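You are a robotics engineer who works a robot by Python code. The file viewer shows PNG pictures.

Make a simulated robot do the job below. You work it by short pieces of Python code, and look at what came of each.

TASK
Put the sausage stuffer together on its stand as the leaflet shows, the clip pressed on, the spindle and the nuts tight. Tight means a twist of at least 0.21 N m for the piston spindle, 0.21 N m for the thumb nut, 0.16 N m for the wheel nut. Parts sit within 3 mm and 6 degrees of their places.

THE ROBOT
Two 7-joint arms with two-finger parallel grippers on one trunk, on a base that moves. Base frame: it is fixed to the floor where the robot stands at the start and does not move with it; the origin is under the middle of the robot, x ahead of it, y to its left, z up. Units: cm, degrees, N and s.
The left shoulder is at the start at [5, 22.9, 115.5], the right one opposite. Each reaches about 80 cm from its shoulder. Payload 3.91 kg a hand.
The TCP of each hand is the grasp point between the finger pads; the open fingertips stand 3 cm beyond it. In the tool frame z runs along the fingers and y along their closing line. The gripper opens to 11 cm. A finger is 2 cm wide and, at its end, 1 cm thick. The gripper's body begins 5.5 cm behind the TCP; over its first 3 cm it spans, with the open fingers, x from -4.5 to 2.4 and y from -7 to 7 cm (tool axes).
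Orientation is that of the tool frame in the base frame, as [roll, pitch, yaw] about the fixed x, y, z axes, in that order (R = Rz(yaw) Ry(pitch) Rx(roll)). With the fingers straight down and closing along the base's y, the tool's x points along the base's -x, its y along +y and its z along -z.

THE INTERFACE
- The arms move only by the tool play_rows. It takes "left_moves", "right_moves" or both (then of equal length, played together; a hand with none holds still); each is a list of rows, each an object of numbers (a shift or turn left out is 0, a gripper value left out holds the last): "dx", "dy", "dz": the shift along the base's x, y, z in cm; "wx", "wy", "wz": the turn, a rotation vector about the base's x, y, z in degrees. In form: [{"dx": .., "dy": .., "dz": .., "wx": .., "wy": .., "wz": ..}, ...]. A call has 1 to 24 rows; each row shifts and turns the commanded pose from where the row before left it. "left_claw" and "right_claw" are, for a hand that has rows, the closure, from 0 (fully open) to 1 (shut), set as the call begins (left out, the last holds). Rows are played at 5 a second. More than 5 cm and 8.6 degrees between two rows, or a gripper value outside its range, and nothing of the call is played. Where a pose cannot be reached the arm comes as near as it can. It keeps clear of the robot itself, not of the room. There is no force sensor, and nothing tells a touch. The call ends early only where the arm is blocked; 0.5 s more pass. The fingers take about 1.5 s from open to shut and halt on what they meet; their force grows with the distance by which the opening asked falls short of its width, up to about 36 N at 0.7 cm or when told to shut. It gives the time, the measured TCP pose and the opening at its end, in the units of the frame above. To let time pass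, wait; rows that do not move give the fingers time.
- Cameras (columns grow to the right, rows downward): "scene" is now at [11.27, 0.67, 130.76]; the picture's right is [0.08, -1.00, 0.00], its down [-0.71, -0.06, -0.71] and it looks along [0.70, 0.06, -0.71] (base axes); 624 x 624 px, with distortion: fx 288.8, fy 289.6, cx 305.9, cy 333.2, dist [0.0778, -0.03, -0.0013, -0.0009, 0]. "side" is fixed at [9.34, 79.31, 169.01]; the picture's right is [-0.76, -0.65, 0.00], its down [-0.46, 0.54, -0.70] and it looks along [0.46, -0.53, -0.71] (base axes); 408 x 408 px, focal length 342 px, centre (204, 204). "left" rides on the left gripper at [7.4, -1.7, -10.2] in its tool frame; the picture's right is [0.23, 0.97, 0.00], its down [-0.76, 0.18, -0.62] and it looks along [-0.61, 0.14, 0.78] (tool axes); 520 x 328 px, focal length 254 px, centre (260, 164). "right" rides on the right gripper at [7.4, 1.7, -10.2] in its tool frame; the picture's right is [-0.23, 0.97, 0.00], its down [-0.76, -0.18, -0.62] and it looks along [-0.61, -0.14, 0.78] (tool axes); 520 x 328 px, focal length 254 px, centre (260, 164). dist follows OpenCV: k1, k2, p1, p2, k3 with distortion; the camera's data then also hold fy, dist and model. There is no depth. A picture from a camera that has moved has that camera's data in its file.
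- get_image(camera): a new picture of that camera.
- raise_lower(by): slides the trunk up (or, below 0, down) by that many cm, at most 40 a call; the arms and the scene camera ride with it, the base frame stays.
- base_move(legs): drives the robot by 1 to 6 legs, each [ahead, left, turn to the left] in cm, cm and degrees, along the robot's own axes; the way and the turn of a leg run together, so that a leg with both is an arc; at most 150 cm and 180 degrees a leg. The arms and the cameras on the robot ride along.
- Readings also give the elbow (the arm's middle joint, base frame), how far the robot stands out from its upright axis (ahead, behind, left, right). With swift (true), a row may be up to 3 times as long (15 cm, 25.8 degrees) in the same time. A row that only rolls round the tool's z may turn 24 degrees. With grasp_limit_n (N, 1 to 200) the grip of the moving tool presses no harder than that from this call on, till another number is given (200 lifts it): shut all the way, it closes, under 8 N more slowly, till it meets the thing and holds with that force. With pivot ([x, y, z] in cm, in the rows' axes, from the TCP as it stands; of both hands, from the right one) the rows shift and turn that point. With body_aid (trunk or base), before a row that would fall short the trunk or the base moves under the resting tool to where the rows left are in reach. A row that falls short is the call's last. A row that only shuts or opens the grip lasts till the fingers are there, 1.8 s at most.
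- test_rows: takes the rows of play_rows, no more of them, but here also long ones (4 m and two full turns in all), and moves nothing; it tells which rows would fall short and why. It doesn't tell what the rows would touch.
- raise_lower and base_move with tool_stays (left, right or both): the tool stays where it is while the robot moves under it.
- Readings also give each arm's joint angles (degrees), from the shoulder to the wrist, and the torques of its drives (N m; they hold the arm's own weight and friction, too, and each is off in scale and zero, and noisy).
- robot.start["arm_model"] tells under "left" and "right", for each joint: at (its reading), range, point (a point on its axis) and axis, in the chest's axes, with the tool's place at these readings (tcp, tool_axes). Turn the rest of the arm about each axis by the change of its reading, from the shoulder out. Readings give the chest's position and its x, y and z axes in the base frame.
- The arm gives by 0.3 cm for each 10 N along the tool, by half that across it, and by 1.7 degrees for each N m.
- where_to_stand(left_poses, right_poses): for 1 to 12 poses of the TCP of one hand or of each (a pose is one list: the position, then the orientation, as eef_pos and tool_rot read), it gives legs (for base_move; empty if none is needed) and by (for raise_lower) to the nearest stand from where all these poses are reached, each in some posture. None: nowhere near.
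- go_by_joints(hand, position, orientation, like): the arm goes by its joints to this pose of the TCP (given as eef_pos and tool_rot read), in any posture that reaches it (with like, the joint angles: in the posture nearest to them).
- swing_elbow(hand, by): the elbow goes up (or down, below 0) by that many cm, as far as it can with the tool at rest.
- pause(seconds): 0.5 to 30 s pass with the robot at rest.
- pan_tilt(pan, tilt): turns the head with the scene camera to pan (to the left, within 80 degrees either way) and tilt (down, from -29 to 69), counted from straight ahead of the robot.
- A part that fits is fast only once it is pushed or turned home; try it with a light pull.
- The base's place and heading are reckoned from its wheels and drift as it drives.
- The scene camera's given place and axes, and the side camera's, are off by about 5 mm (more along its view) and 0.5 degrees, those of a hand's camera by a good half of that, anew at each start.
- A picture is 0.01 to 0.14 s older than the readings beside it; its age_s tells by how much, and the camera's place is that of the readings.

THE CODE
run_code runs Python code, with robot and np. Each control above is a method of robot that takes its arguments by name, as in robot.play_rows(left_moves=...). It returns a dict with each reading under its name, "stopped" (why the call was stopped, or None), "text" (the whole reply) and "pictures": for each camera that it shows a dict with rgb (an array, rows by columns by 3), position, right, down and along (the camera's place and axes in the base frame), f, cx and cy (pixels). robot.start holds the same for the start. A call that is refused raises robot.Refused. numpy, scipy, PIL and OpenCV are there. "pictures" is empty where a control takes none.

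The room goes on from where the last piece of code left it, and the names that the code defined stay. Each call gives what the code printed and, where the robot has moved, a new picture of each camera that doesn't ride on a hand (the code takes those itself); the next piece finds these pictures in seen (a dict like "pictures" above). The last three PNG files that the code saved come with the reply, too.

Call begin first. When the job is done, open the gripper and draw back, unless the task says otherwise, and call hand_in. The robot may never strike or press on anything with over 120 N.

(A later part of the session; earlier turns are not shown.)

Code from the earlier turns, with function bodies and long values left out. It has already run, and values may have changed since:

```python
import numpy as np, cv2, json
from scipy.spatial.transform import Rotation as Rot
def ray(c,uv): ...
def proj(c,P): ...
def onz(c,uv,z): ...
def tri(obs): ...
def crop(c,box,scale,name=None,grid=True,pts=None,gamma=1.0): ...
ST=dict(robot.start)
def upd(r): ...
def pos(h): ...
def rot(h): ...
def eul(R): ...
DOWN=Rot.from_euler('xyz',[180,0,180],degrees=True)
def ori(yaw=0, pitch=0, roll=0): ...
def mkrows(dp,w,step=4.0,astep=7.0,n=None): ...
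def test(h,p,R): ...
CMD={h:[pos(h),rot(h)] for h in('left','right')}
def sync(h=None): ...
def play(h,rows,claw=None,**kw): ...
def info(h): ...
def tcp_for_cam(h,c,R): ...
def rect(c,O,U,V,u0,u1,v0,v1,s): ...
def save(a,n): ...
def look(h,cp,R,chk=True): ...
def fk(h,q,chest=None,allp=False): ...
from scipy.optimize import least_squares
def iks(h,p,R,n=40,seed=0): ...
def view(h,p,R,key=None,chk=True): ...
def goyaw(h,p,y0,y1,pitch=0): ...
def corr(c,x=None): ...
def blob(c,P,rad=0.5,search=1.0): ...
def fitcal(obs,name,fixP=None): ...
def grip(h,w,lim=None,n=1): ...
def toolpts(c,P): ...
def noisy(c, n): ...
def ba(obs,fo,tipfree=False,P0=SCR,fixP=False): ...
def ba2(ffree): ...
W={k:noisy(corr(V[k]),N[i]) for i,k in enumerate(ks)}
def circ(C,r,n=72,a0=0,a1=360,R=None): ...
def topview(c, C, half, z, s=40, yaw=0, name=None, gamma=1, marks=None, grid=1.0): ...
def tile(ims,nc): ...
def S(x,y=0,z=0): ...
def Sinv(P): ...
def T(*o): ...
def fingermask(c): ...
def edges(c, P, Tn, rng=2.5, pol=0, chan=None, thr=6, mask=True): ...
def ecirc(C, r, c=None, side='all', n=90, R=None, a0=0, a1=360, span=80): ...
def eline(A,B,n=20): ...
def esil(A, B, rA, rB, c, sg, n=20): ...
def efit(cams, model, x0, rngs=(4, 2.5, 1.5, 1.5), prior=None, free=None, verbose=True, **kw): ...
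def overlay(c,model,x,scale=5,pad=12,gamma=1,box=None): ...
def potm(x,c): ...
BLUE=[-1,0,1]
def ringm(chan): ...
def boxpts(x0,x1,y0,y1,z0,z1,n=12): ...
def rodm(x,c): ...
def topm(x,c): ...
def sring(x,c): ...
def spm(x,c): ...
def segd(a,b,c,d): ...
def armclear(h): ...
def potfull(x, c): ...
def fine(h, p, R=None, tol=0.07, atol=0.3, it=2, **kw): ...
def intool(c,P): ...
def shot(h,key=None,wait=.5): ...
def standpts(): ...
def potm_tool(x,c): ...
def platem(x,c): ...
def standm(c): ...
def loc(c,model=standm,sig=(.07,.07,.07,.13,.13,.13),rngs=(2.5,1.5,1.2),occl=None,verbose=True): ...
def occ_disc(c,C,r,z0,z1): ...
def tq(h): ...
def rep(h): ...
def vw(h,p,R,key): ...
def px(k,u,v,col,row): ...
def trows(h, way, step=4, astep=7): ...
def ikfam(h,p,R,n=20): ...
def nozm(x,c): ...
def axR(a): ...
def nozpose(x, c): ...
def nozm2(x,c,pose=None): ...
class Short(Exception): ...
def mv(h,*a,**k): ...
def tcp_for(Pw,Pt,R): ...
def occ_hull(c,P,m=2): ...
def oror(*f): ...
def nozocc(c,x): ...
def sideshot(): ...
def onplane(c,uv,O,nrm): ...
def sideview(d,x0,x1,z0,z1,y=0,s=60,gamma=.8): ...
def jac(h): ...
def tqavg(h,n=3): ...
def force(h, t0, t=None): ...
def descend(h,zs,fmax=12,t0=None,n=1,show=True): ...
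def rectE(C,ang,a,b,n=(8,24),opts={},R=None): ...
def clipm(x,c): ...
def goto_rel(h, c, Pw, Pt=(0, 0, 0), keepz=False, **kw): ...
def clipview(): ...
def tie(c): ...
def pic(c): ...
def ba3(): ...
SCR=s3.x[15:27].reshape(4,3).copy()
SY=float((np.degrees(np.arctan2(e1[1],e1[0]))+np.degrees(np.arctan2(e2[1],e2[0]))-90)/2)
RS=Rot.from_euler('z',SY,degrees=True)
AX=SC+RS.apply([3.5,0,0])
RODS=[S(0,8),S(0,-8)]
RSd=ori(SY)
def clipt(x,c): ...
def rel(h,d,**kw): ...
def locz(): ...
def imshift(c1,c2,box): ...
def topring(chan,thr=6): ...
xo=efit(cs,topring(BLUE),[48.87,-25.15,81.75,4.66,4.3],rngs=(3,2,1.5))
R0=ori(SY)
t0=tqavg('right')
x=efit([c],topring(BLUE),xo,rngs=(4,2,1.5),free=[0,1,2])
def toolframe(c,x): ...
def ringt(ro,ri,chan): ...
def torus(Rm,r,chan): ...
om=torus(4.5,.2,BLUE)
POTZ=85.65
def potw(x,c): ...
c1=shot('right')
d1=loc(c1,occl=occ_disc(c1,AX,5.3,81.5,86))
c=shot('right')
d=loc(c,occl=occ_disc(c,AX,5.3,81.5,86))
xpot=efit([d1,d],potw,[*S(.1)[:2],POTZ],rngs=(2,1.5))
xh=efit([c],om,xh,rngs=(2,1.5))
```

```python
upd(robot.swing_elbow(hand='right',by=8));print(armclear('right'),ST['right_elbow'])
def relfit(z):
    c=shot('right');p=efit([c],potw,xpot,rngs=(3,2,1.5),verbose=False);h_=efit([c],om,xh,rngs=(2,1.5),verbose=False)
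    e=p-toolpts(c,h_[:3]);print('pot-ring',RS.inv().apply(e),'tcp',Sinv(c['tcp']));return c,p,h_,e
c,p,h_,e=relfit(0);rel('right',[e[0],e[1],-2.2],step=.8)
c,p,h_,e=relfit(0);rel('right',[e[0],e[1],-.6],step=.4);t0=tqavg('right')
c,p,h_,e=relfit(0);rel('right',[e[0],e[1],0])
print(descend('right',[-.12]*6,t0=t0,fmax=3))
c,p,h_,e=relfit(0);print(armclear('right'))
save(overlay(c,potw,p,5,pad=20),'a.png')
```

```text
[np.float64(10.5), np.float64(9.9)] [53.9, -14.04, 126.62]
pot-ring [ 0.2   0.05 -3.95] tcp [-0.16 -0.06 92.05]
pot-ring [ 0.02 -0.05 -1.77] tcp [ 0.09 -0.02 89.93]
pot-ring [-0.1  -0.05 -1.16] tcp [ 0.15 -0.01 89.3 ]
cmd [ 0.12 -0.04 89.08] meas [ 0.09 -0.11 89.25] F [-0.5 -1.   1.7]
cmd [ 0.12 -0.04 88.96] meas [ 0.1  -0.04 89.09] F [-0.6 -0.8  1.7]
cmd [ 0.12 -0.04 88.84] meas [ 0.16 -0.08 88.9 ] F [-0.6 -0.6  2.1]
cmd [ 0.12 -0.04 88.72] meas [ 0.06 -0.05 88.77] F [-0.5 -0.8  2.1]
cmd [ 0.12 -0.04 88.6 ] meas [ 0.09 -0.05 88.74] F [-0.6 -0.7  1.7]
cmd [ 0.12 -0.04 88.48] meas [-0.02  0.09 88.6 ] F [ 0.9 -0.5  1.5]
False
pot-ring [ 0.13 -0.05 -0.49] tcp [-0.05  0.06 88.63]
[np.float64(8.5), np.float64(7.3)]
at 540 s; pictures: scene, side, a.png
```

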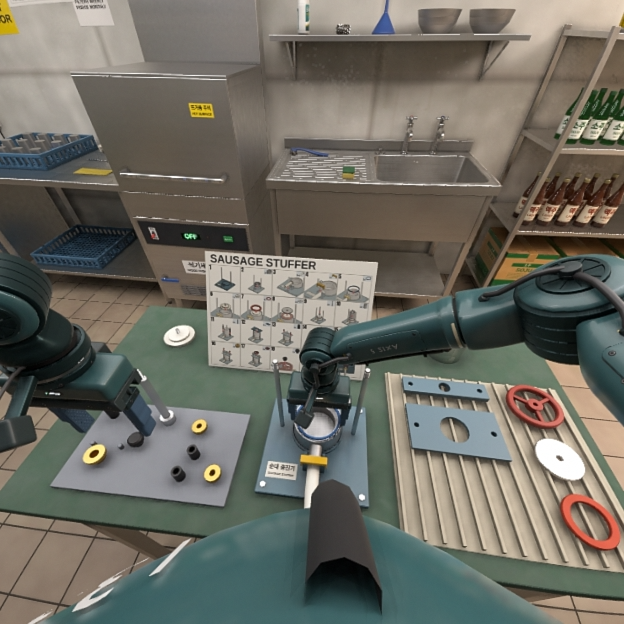

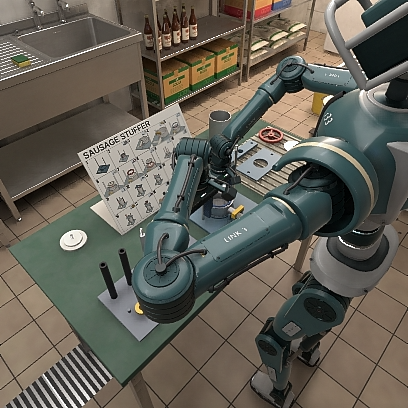

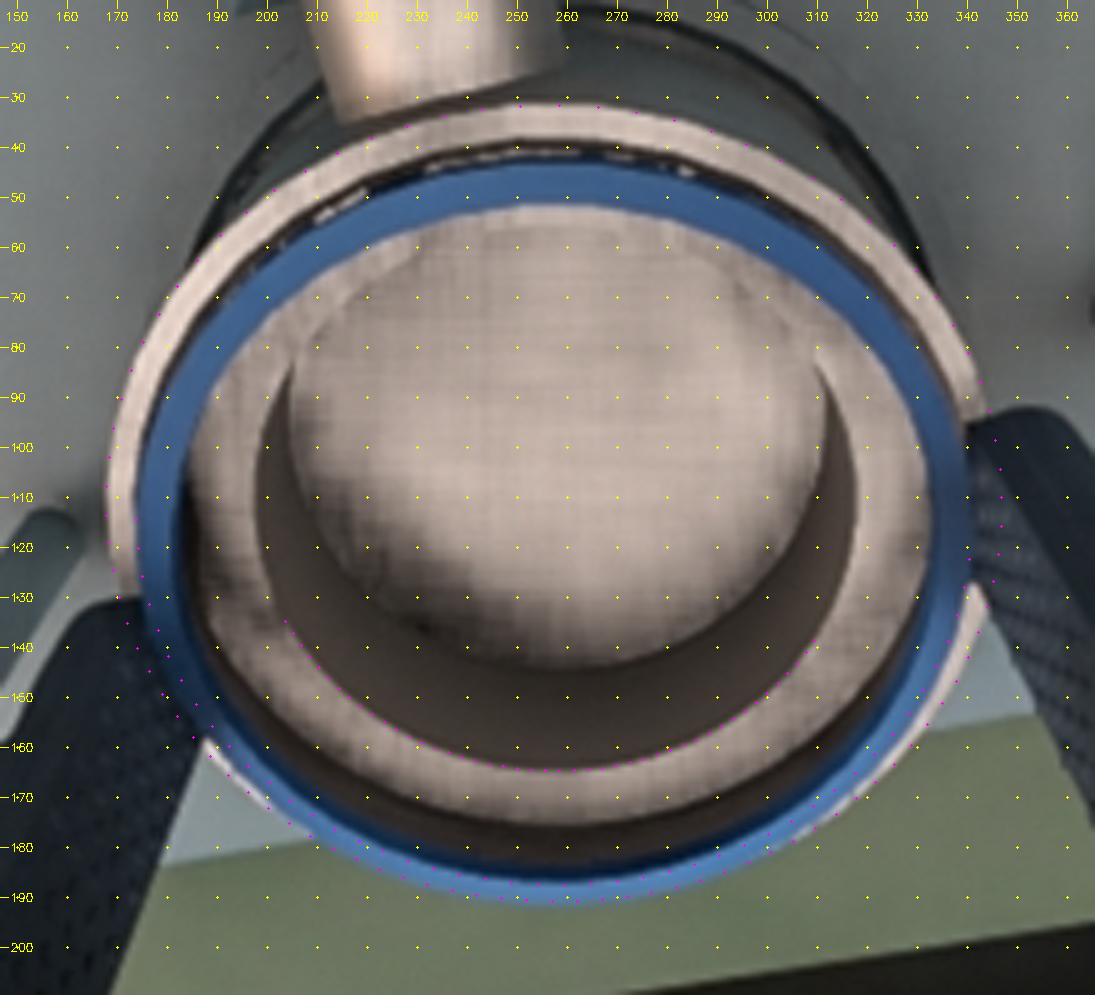

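```python
rel('right',[.08,-.04,.1]);c,p,h_,e=relfit(0)
grip('right',10.4,lim=200,n=2);c=shot('right')
rel('right',[0,0,3],step=1);c2=shot('right')
def torusw(Rm,r,chan):
    def m(x,c):
        C=np.array(x[:3]);Rr=Rot.from_euler('xy',x[3:5],degrees=True);P,Tn=ecirc(C,Rm,R=Rr,n=60);v=P-c['position'];nr=np.cross(Tn,v);nr/=np.linalg.norm(nr,axis=1,keepdims=True)
        nr=nr*np.sign((nr*(P-C)).sum(1))[:,None]
        return [(P+r*nr,Tn,{'pol':-1,'chan':chan}),(P-r*nr,Tn,{'pol':1,'chan':chan})]
    return m
p=efit([c2],potw,xpot,rngs=(3,2,1.5));x=efit([c2],torusw(4.5,.2,BLUE),[p[0],p[1],p[2]-1.07,0,0],rngs=(3,2,1.5));print(x[:3]-p)
save(tile([crop(k,(150,10,370,200),3.5) for k in(c,c2)],2),'a.png')
```

```text
pot-ring [-0.01 -0.05 -0.59] tcp [ 0.11  0.03 88.67]
fit [61.381, 10.799, 85.623] n 179 med 0.16
fit [61.375, 10.879, 84.767, -0.232, -0.556] n 118 med 0.23
[-0.01  0.08 -0.86]
at 544 s; pictures: scene, side, a.png
```

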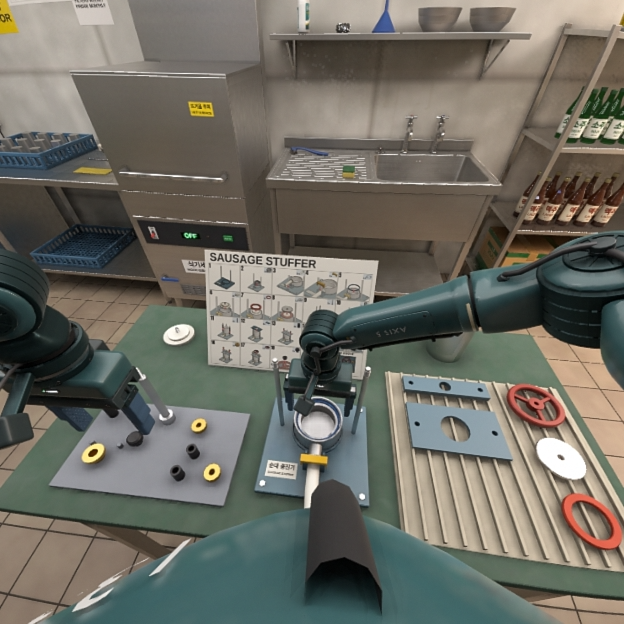

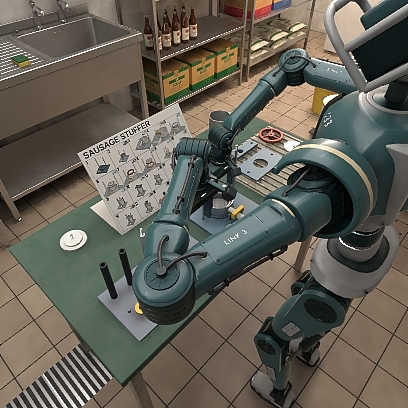

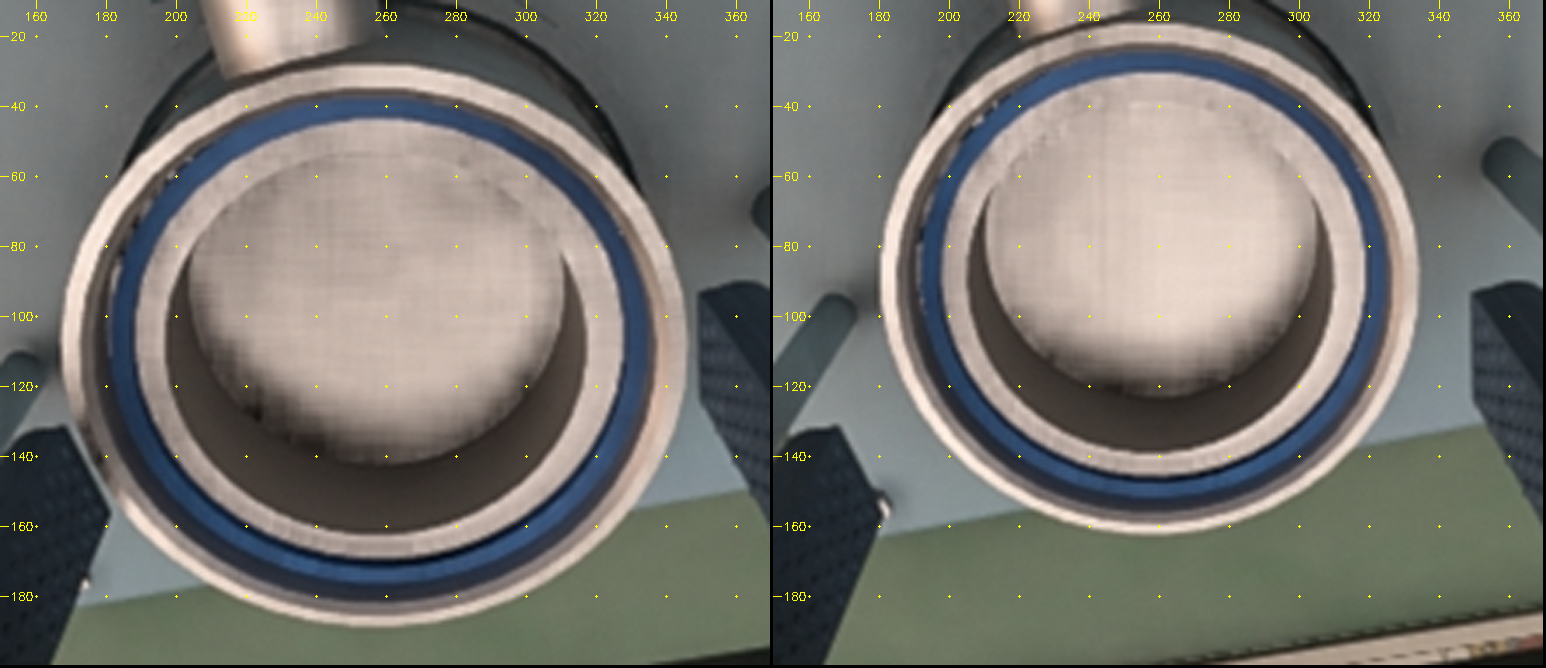

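```python
mv('right',S(-10,0,94),R0,step=1.5);mv('right',[48,-15,104],ori());mv('right',[47,-18,110],ori())
for pt in(0,10):
    for yaw in(0,):
        print(pt,robot.where_to_stand(left_poses=[[87.8,53.4,84]+eul(ori(yaw,pt)),[85,53.4,95]+eul(ori(yaw,pt))])['text'])
print(robot.where_to_stand(right_poses=[[88.4,-23.4,91]+eul(ori(0,0)),[86,-23.4,100]+eul(ori(0,0))])['text'])
print(ST['stands out'],ST['robot x, y, heading'])
```

```text
0 legs: [[7.5, 22.5, 0.0], [0.0, 0.0, -15.0]]
by: -20.0
10 legs: [[7.5, 22.5, 0.0], [0.0, 0.0, -15.0]]
by: -20.0
legs: [[0.0, -15.0, 0.0], [0.0, 0.0, 60.0]]
by: -20.0
[34.4, 29.5, 59.1, 59.4] [17.94, 9.75, 0.4]
at 549 s; pictures: scene, side
```

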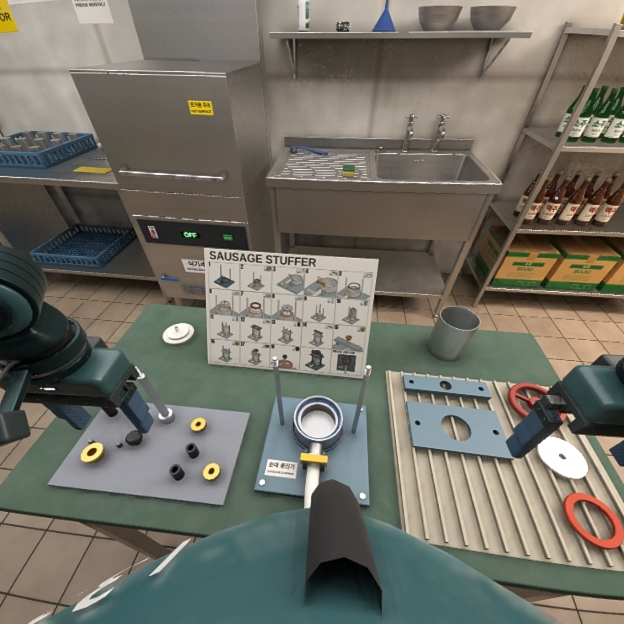

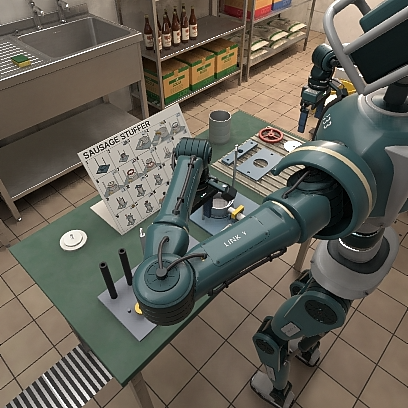

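```python
mv('left',[48,38,114],ori());mv('right',[46,-18,114],ori())
r=upd(robot.base_move(legs=[[0,23,0],[0,0,-25]]));print(r['stopped'],ST['robot x, y, heading'],ST['chest position']);sync();info('left');info('right')
```

```text
None [17.07, 32.95, -24.2] [17.57, 32.7, 126.74]
left [ 56.69  45.41 113.99] [-180.    -0.3  155.9] w 7.52 q [76.0, 74.3, -59.7, 135.4, 99.9, -104.6, 61.3] tq [7.37, 2.18, 4.99, -0.46, -0.04, -0.03, -0.05]
right [ 31.61  -4.63 114.13] [179.8  -0.1 155.9] w 10.4 q [121.8, 80.3, -106.9, 140.4, -75.5, 95.1, -120.0] tq [7.89, -5.26, 2.92, -1.76, 0.08, 0.05, 0.08]
at 554 s; pictures: scene, side
```

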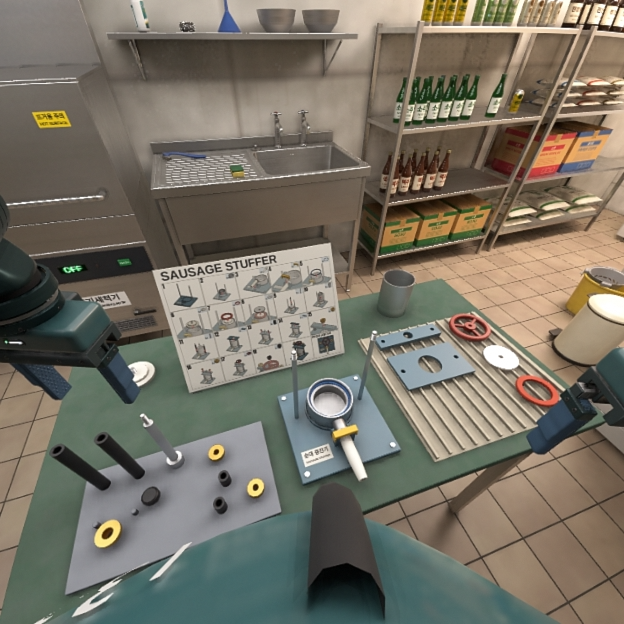

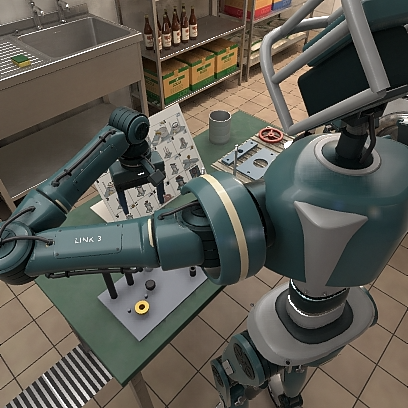

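```python
rel('left',[2,1,0]);print(pos('left'),CMD['left'][0])
mv('left',[76,54,113],ori(0));grip('left',11)
upd(robot.raise_lower(by=-11));sync();info('left');print(ST['left_elbow'],ST['chest position'])
print(trows('left',[([82,54,95],ori(0)),([87.8,53.4,88],ori(0)),([87.8,53.4,84],ori(0))]))
mv('left',[81,53.5,93],ori(0));c1=shot('left','pi1');print(ST['left_elbow'])
mv('left',[84,55,91],ori(-40));c2=shot('left','pi2')
mv('left',[84,54,91],ori(30));c3=shot('left','pi3');info('left');print(ST['left_elbow'])
ims=[]
for c in(c1,c2,c3):
    u=proj(c,[87.8,53.4,81.5]);ims.append(crop(c,np.r_[u-60,u+60],5,gamma=2))
save(tile(ims,3),'a.png')
```

```text
[ 58.84  46.63 114.05] [ 58.69  46.41 113.99]
left [ 75.97  53.94 102.16] [-180.    0.  180.] w 11.0 q [75.7, 71.1, -62.1, 93.3, 86.2, -104.6, 44.7] tq [9.9, 3.05, 6.21, 0.89, -0.06, 0.04, -0.02]
[53.86, 72.66, 113.79] [17.67, 32.78, 115.85]
every row is in reach
[56.05, 70.08, 110.96]
left [84.   53.93 91.02] [ 179.9   -0.5 -150.4] w 11.0 q [67.5, 58.1, -63.8, 67.7, 76.9, -92.0, 60.5] tq [13.11, 4.53, 5.87, 1.31, 0.02, -0.08, -0.09]
[57.2, 67.63, 109.58]
at 566 s; pictures: scene, side, a.png
```

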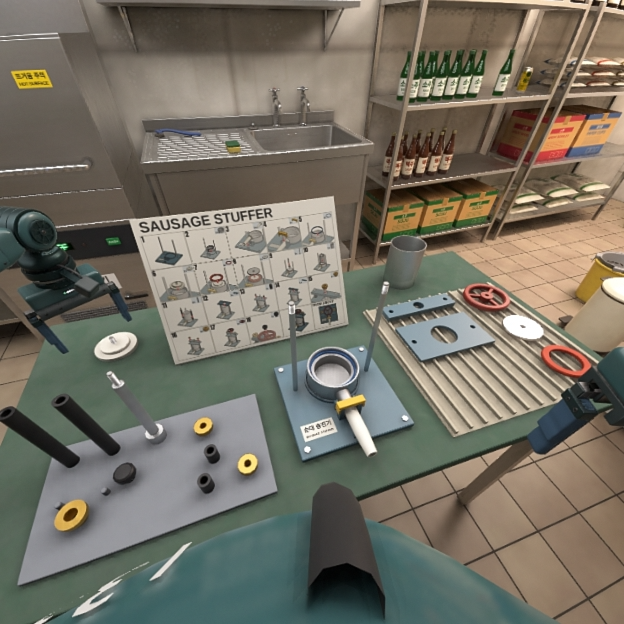

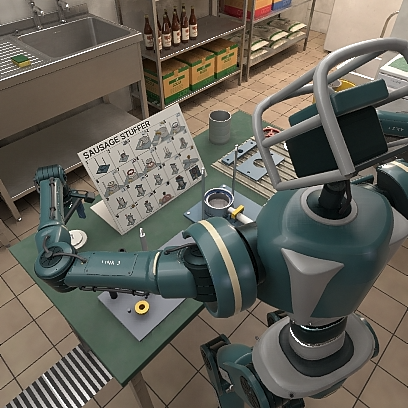

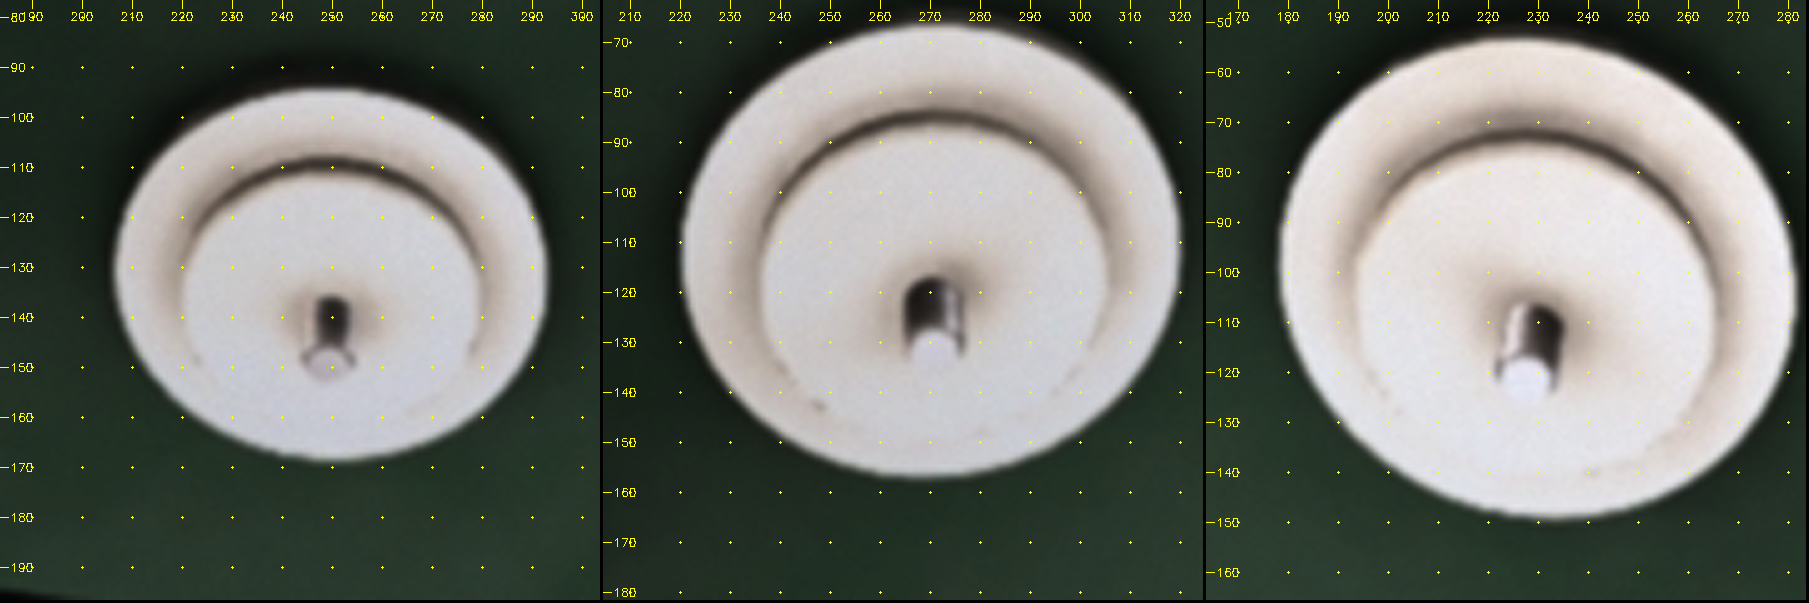

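```python
def pism(x,c):
    C=x[:2]
    return [(*ecirc([*C,x[2]],x[3]),{'pol':-1}),(*ecirc([*C,x[4]],x[5],c,'near',span=70),{'pol':-1}),(*ecirc([*C,x[2]],x[5],c,'near',span=40),{'pol':1})]
P,e=T((c1,(249.2,149.2)),(c2,(270.8,132)),(c3,(227.7,121.7)));print(P,e)
xpi=efit([c1,c2,c3],pism,[P[0],P[1],P[2]-2.3,4.1,P[2]-1.5,2.85],rngs=(5,3,2,1.5))
def studm(x,c): return [esil([*x[:2],x[2]],[*x[:2],x[3]-.15],x[4],x[4],c,sg,8) for sg in(-1,1)]
xst=efit([c1,c2,c3],studm,[*xpi[:2],xpi[4],P[2],.42],free=[0,1,4],rngs=(2,1.5))
save(tile([overlay(c,lambda x,c:pism(x,c)+studm(xst,c),xpi,5,gamma=2) for c in(c1,c2,c3)],3),'a.png')
```

```text
[87.69 53.92 83.49] [0.4, 0.3, 0.3]
fit [87.709, 53.916, 81.03, 4.308, 81.676, 2.979] n 540 med 0.13
fit [87.666, 53.899, 81.676, 83.492, 0.431] n 41 med 0.46
at 566 s; pictures: a.png
```

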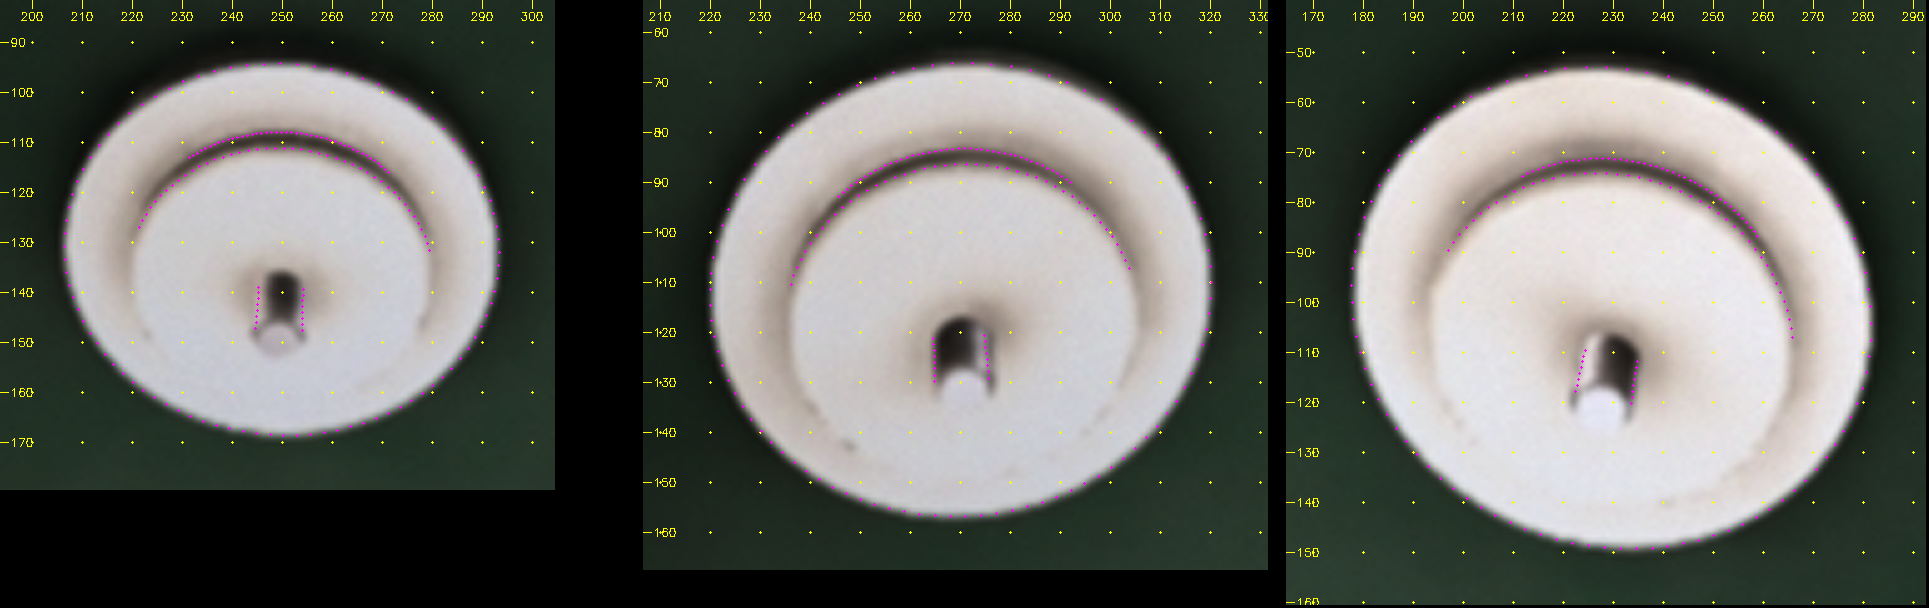

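```python
grip('left',6.8);mv('left',[87.7,53.9,87],ori(0),step=2);print(ST['left_elbow'])
def pis1(x,c): return pism([x[0],x[1],x[2],4.3,x[2]+.65,2.97],c)
c=shot('left');x=efit([c],pis1,xpi[:3],rngs=(5,3,2,1.5));print(intool(c,x))
goto_rel('left',c,x,(0,0,3.5),step=1);c=shot('left');x=efit([c],pis1,xpi[:3],rngs=(5,3,2,1.5));print(intool(c,x))
d=x-toolpts(c,[0,0,3.5]);rel('left',[d[0],d[1],0]);t0=tqavg('left')
print(descend('left',[-.12]*8,t0=t0,fmax=3.2));rel('left',[0,0,.12])
print(grip('left',0,lim=25,n=2));c=shot('left');x=efit([c],pis1,xpi[:3],rngs=(5,3,2,1.5));print(intool(c,x))
rel('left',[0,0,4],step=1);c=shot('left')
def pist(x,c):
    C,Rr=toolframe(c,x);up=Rr.apply([0,0,1])
    return [(*ecirc(C,4.3,R=Rr),{'pol':-1}),(*ecirc(C+.65*up,2.97,c,'near',span=50,R=Rr),{'pol':-1})]
xh=efit([c],pist,[0,0,3.05,0,0],rngs=(4,2,1.5));save(overlay(c,pist,xh,4,pad=30),'a.png')
```

```text
[59.35, 63.43, 108.75]
fit [87.733, 53.913, 80.991] n 172 med 0.18
[ 0.07 -0.    6.02]
fit [87.655, 53.987, 81.001] n 153 med 0.19
[-0.04 -0.03  3.54]
cmd [24.62 44.03 84.36] meas [24.6  44.14 84.37] F [-0.4 -0.1  0.9]
cmd [24.62 44.03 84.24] meas [24.49 44.01 84.16] F [-0.6 -0.1  1.3]
cmd [24.62 44.03 84.12] meas [24.48 44.07 84.23] F [-0.4  0.   0.9]
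cmd [24.62 44.03 84.  ] meas [24.52 43.98 84.09] F [-0.6  0.   0.9]
cmd [24.62 44.03 83.88] meas [24.58 43.79 83.94] F [ 0.2 -0.   2.2]
cmd [24.62 44.03 83.76] meas [24.58 43.79 83.94] F [-1.3  0.4  4.9]
True
5.87
fit [87.839, 53.784, 80.93] n 147 med 0.2
[ 0.01 -0.03  3.01]
fit [-0.023, -0.01, 3.076, -0.183, -0.725] n 107 med 0.14
at 580 s; pictures: scene, side, a.png
```

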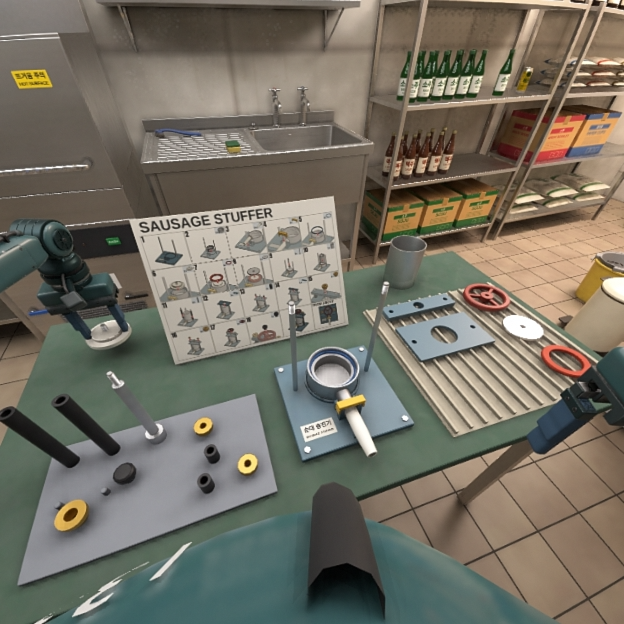

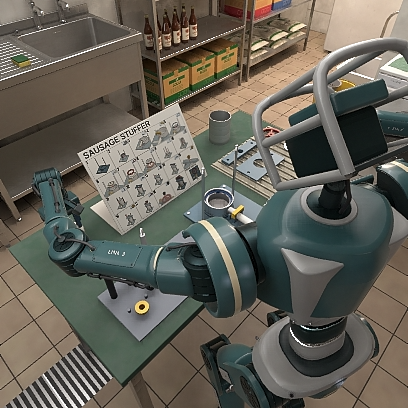

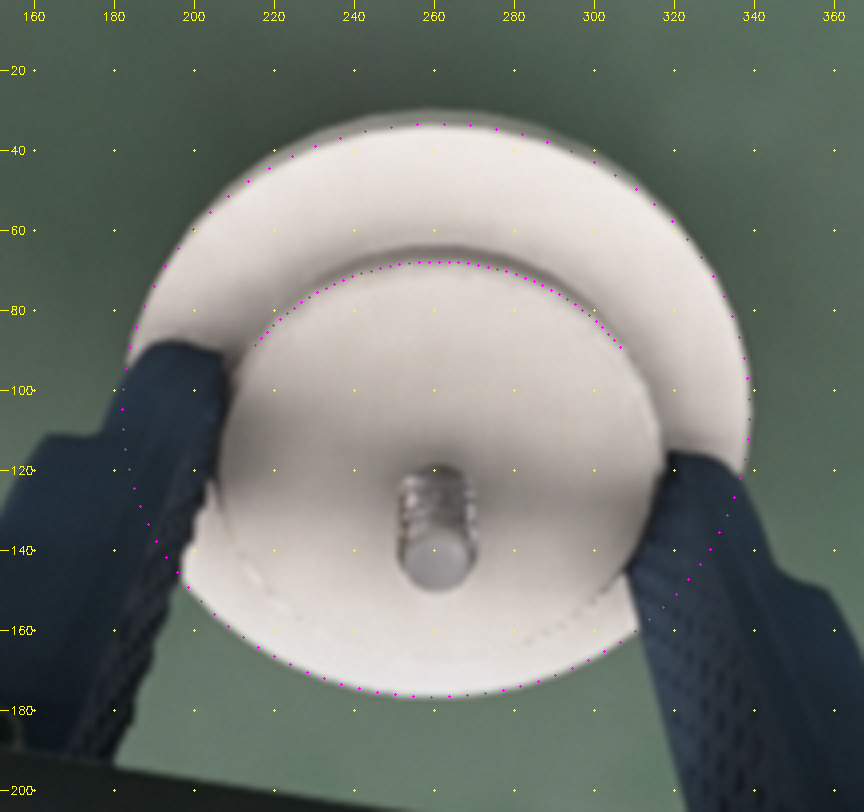

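```python
mv('left',[82,54,100],ori(0),step=2)
upd(robot.raise_lower(by=10.5));sync()
mv('left',[70,52,112],ori(-10),step=2.5);mv('left',[58,45,112],ori(-24.2),step=2.5);info('right')
r=upd(robot.base_move(legs=[[0,0,24.2],[1,-22.5,0]]));print(r['stopped'],ST['robot x, y, heading'],ST['chest position']);sync();info('left');info('right')
```

```text
right [ 31.54  -4.6  113.85] [179.9   0.  155.8] w 10.4 q [124.4, 79.9, -108.4, 140.1, -74.4, 95.3, -120.0] tq [6.55, -4.14, 2.93, -1.47, 0.09, 0.06, 0.0]
None [18.67, 10.36, -1.0] [18.5, 10.08, 125.89]
left [ 50.29  37.64 112.05] [-179.8   -0.1  179.4] w 5.87 q [78.7, 73.9, -65.6, 133.9, 97.4, -101.7, 60.0] tq [7.7, 2.04, 5.65, -0.72, 0.03, -0.01, -0.08]
right [ 46.26 -18.27 113.78] [179.9   0.1 179.5] w 10.4 q [124.2, 80.0, -108.6, 140.2, -74.7, 95.1, -120.0] tq [8.15, -5.7, 3.03, -1.77, 0.05, 0.1, 0.05]
at 591 s; pictures: scene, side
```

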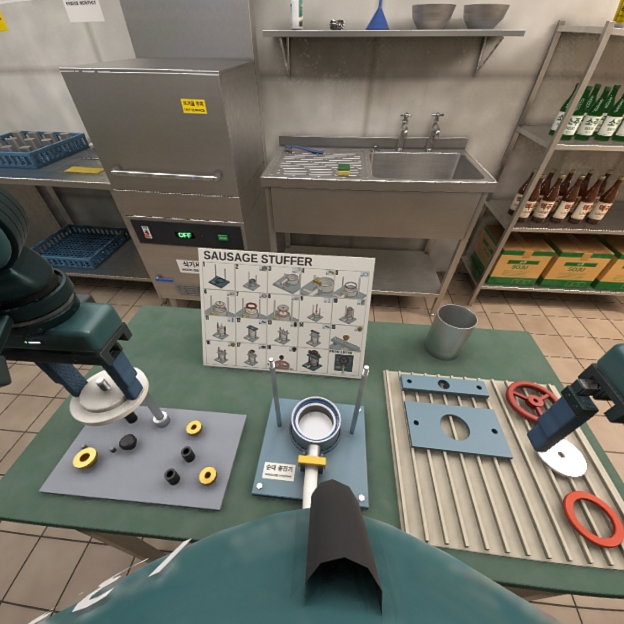

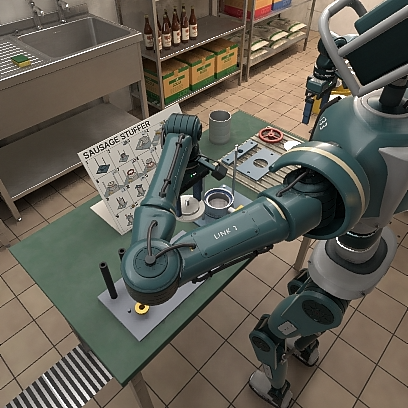

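```python
SCRS=np.array([Sinv(p) for p in SCR])
def setstand(ax,sy):
    global AX,SY,RS,SCR,RODS,RSd
    AX=np.array([ax[0],ax[1],0.]);SY=float(sy);RS=Rot.from_euler('z',SY,degrees=True);SCR=np.array([S(*p) for p in SCRS]);RODS=[S(0,8),S(0,-8)];RSd=ori(SY)
def reloc(cams):
    old=(AX.copy(),SY)
    for search in(2.0,.6):
        ob=[(c,j,blob(c,SCR[j],search=search)) for c in cams for j in range(4)];ob=[(c,j,b[0]) for c,j,b in ob if b and b[2]>.72]
        def f(x):
            Rr=Rot.from_euler('z',x[2],degrees=True)
            return np.concatenate([proj(c,np.array([x[0],x[1],x[3]])+Rr.apply(SCRS[j]))-uv for c,j,uv in ob])
        s=least_squares(f,[AX[0],AX[1],SY,0],loss='soft_l1',f_scale=.7);setstand(s.x[:2],s.x[2])
    print('reloc',s.x,len(ob),'rms',s.fun.std(),'shift',AX-old[0],SY-old[1])
    return old
def carry(P,old):
    # bring a point measured before the base moved into the present frame
    return AX+RS.apply(Rot.from_euler('z',-old[1],degrees=True).apply(np.array(P,float)-old[0]))
grip('right',11);cams=[]
for p,yaw in(([48,-5,108],0),([47,8,104],0),([47,10,98],0),([48,8,100],25),([47,13,101],-30),([48,9,107],10)):
    mv('right',p,ori(yaw));cams.append(shot('right'))
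old=reloc(cams[1:]);OLD0=old
for c in cams[1:]: loc(c,occl=occ_disc(c,AX,5.3,81.5,86))
mv('right',[48,-18,108],ori())
```

```text
reloc [61.28 10.86 -2.15 -0.05] 10 rms 0.37651006062311476 shift [-0.01 -0.01  0.  ] 0.16991680995556946
loc [ 0.01 -0.05  0.    0.05  0.14  0.  ] n 152 scr 2 tcp [-14.21  -3.3  103.98]
loc [ 0.04 -0.01  0.07  0.05  0.06  0.08] n 116 scr 2 tcp [-14.22  -1.4   97.9 ]
loc [-0.01  0.    0.01 -0.03  0.06  0.12] n 136 scr 1 tcp [-13.19  -3.34  99.93]
loc [ 0.09  0.02  0.    0.04 -0.02  0.01] n 115 scr 2 tcp [-14.28   1.59 100.88]
loc [ 0.01 -0.04  0.07  0.08  0.1   0.01] n 217 scr 3 tcp [-13.02  -2.46 106.99]
at 605 s; pictures: scene, side
```

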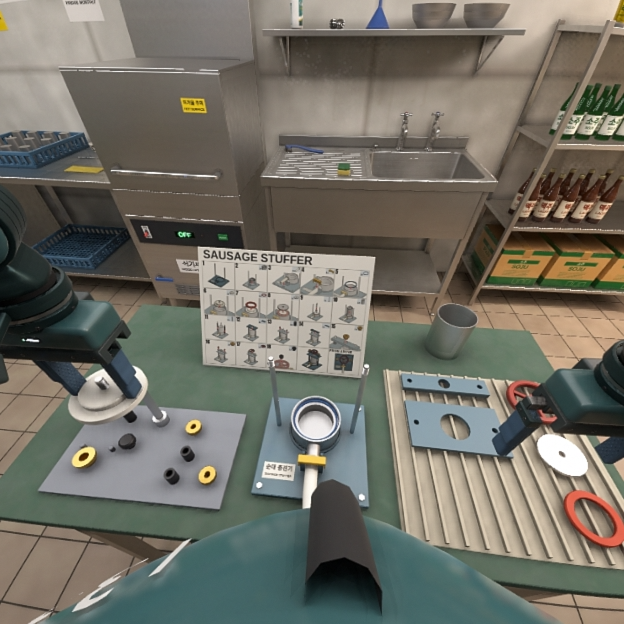

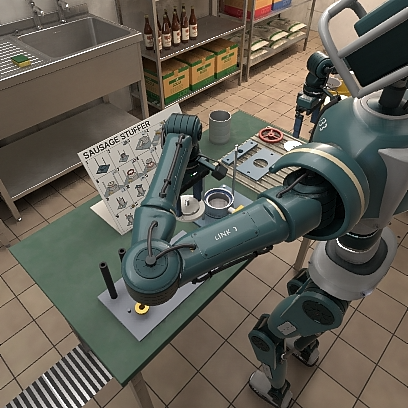

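```python
R0=ori(SY)
mv('left',[50,25,104],R0,step=2.5);mv('left',S(-11,2,97),R0,step=2.5);mv('left',S(-6,0,96),R0,step=2);c=shot('left');print(ST['left_elbow'])
xh=efit([c],pist,xh,rngs=(3,2,1.5))
mv('left',S(0,0,94),R0,step=1.2);print(armclear('left'),ST['left_elbow'])
upd(robot.swing_elbow(hand='left',by=max(1,127-ST['left_elbow'][2])));print(armclear('left'),ST['left_elbow'])
xpot=np.array([*S(.09,-.05)[:2],85.68])
def potrim(x,c): return [(*ecirc(x[:3],5.2),{'pol':-1})]
def pisfit(show=False):
    c=shot('left');h_=efit([c],pist,xh,rngs=(2,1.5),verbose=False)
    d=loc(c,occl=oror(occ_disc(c,AX,5.3,81.5,86),occ_disc(c,c['tcp'],4.4,c['tcp'][2]-3.8,c['tcp'][2]-3)),verbose=False)
    p=efit([d],potrim,xpot,rngs=(2,1.5),free=[0,1],verbose=False);C=toolpts(d,h_[:3])
    print('piston',Sinv(C),'pot',Sinv(p),'tilt',h_[3:],'n',d['n'])
    if show: save(overlay(d,lambda x,c:potrim(p,c)+pist(h_,c),None,4,pad=30),'a.png')
    return d,C,p
d,C,p=pisfit();e=xpot-C;rel('left',[e[0],e[1],-3],step=1)
d,C,p=pisfit(True);print(armclear('left'))
```

```text
[50.84, 40.34, 114.36]
fit [-0.067, 0.001, 3.162, -0.284, -1.134] n 106 med 0.16
[np.float64(9.6), np.float64(11.8)] [51.96, 39.18, 114.56]
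[np.float64(11.7), np.float64(11.8)] [54.51, 36.46, 126.75]
piston [ 0.24 -0.13 90.94] pot [ 0.1  -0.06 85.68] tilt [-0.26 -1.21] n [0.04 0.03 0.13 0.01 0.17 0.04]
piston [ 0.06 -0.15 88.02] pot [ 0.11 -0.05 85.68] tilt [-0.17 -0.81] n [-0.   -0.09  0.05 -0.02  0.18  0.03]
[np.float64(9.3), np.float64(9.6)]
at 616 s; pictures: scene, side, a.png
```

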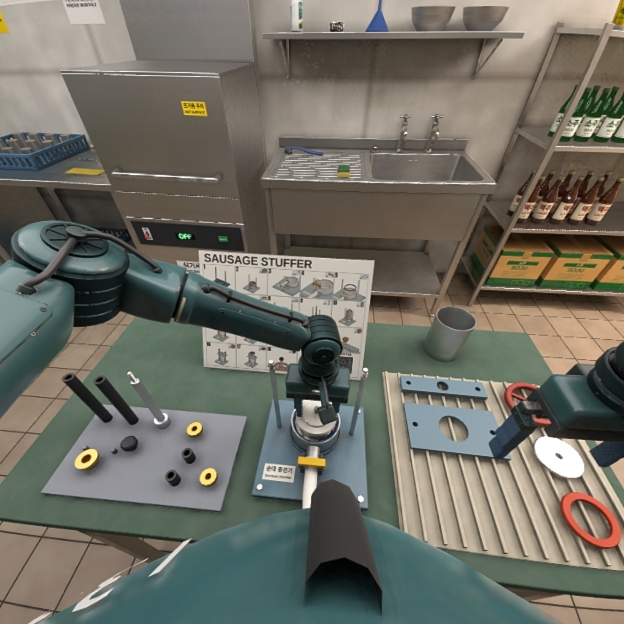

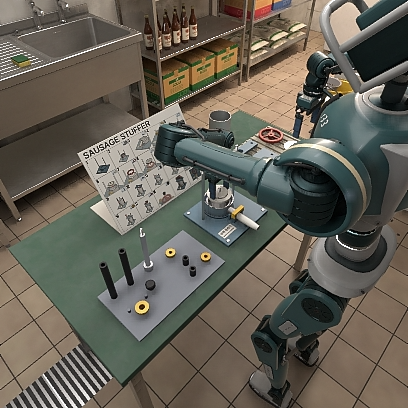

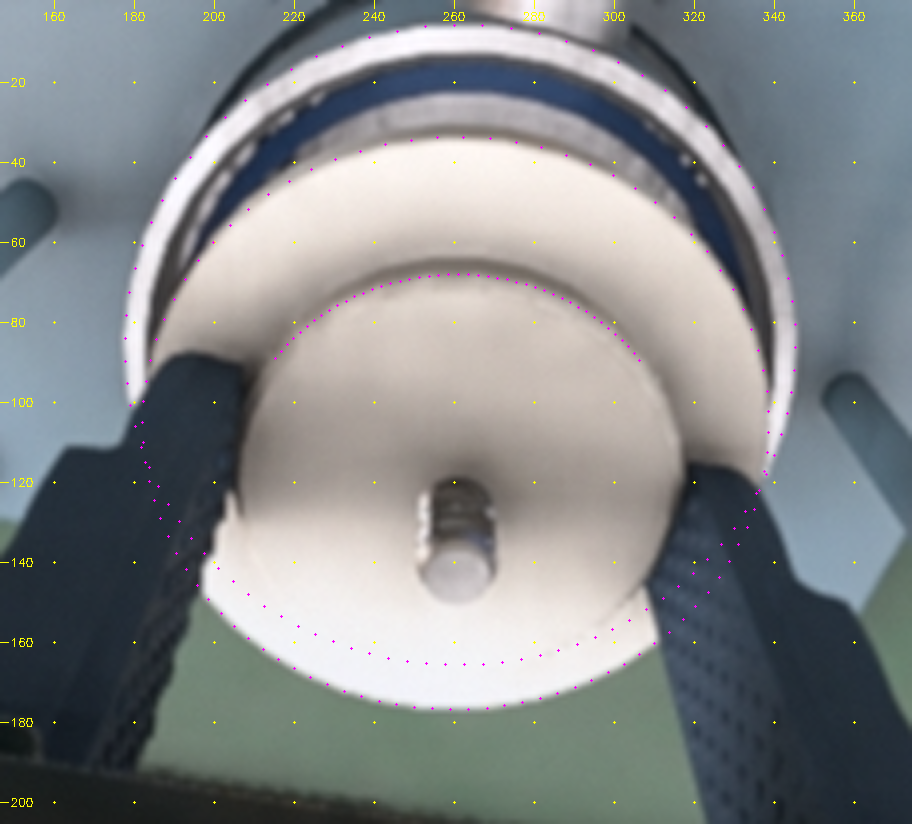

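```python
e=S(.07,-.02)-C;rel('left',[e[0],e[1],-1.9],step=.6);d,C,p=pisfit()
e=S(.07,-.02)-C;rel('left',[e[0],e[1],-.2]);t0=tqavg('left')
print(descend('left',[-.12]*12,t0=t0,fmax=4))
d,C,p=pisfit(True);print(armclear('left'))
```

```text
piston [ 0.02 -0.12 86.12] pot [ 0.12 -0.05 85.68] tilt [-0.12 -0.52] n [ 0.01 -0.13 -0.07 -0.04  0.19 -0.01]
cmd [-0.08  0.32 88.78] meas [-0.07  0.13 88.78] F [-0.6  0.3  1.3]
cmd [-0.08  0.32 88.66] meas [-0.06  0.13 88.74] F [-0.2  0.2  1. ]
cmd [-0.08  0.32 88.54] meas [-0.01  0.13 88.61] F [ 0.7 -0.1  1.6]
cmd [-0.08  0.32 88.42] meas [ 0.    0.05 88.32] F [-0.2  0.2  1.1]
cmd [-0.08  0.32 88.3 ] meas [-0.1   0.11 88.33] F [ 0.2 -0.7  0.4]
cmd [-0.08  0.32 88.18] meas [-0.09  0.11 88.32] F [-1.   0.7  6.7]
True
piston [ 0.07  0.11 85.44] pot [ 0.12 -0.06 85.68] tilt [-0.22 -0.82] n [ 0.08 -0.05  0.08 -0.07  0.19  0.02]
[np.float64(7.0), np.float64(8.4)]
at 623 s; pictures: scene, side, a.png
```

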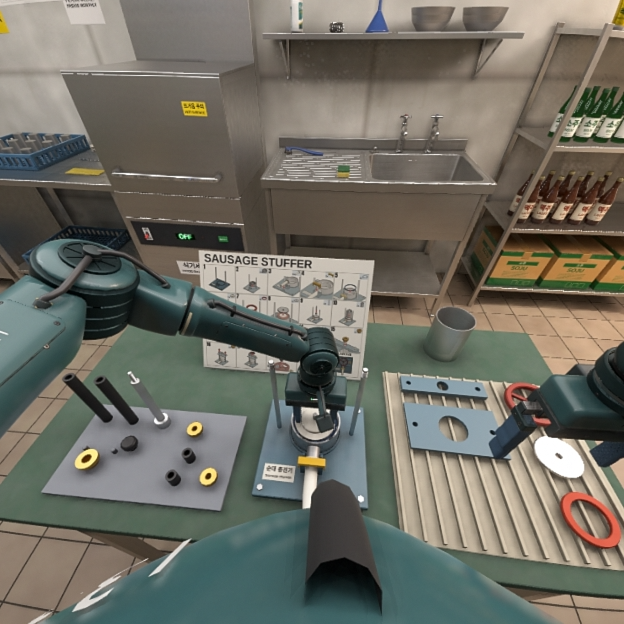

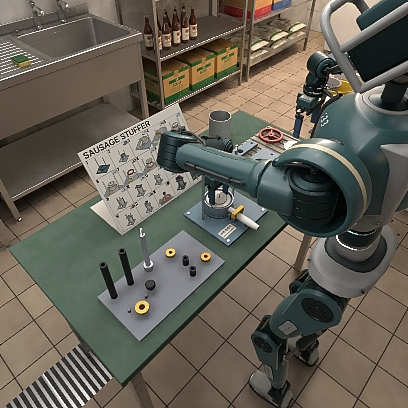

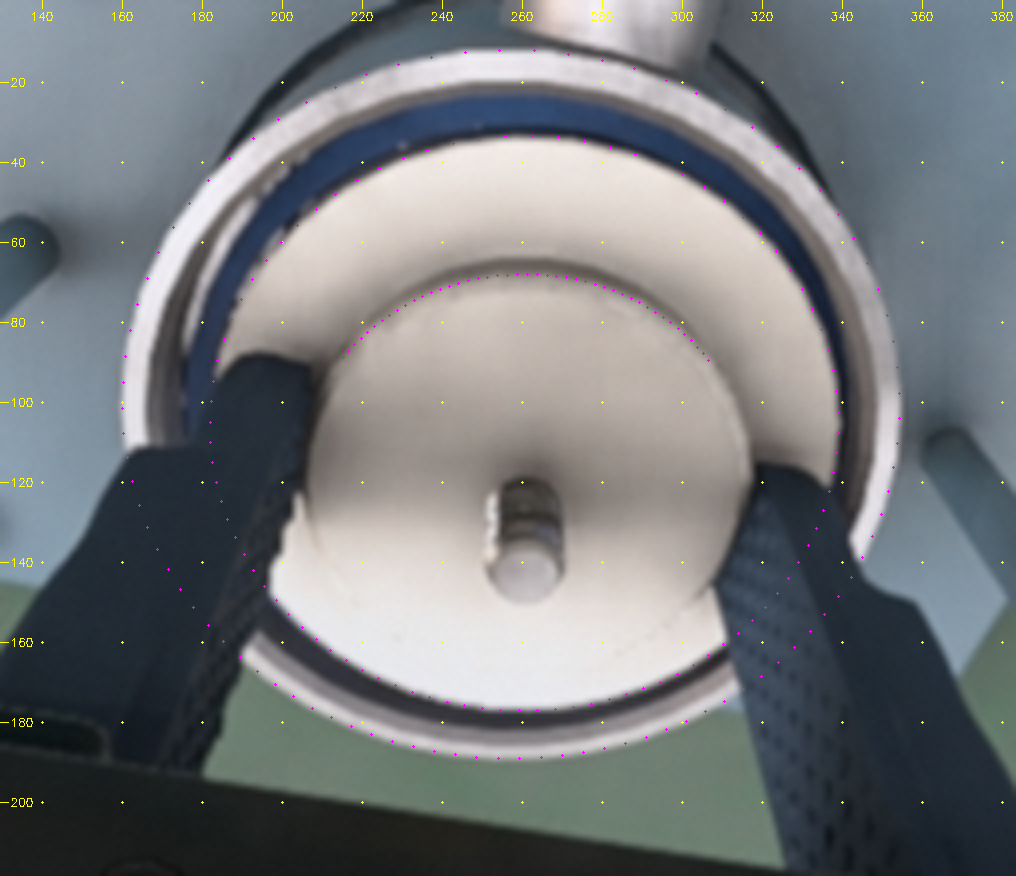

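```python
c=d
for t in(0,.5,.7,.9,1.1):
    P=toolpts(c,circ([xh[0],xh[1],3.08+t],4.28,360));uv=proj(c,P);print(t,uv[:,1].min())
# table height from the mats' and the plate's edges
for k in('n14',):
    pass
print('plate lower corner',T(('n14',(447,33)),('l2',(381.5,97))) if 0 else '')
cs=[W[k] for k in('pi1','pi2','pi3')]
def pb(x,c): return [(*ecirc([*xpi[:2],x[0]],4.28,c,'near',span=40),{'pol':1})]
save(tile([crop(c,np.r_[proj(c,[*xpi[:2],81])+[-35,-65],proj(c,[*xpi[:2],81])+[35,-25]],8,gamma=.6,pts=proj(c,circ([*xpi[:2],80.3],4.28,60))) for c in cs],3),'a.png')
```

```text
0 35.39974560569814
0.5 32.936991737677744
0.7 31.996453499605025
0.9 31.079917822258608
1.1 30.18647746308818
plate lower corner
at 623 s; pictures: a.png
```

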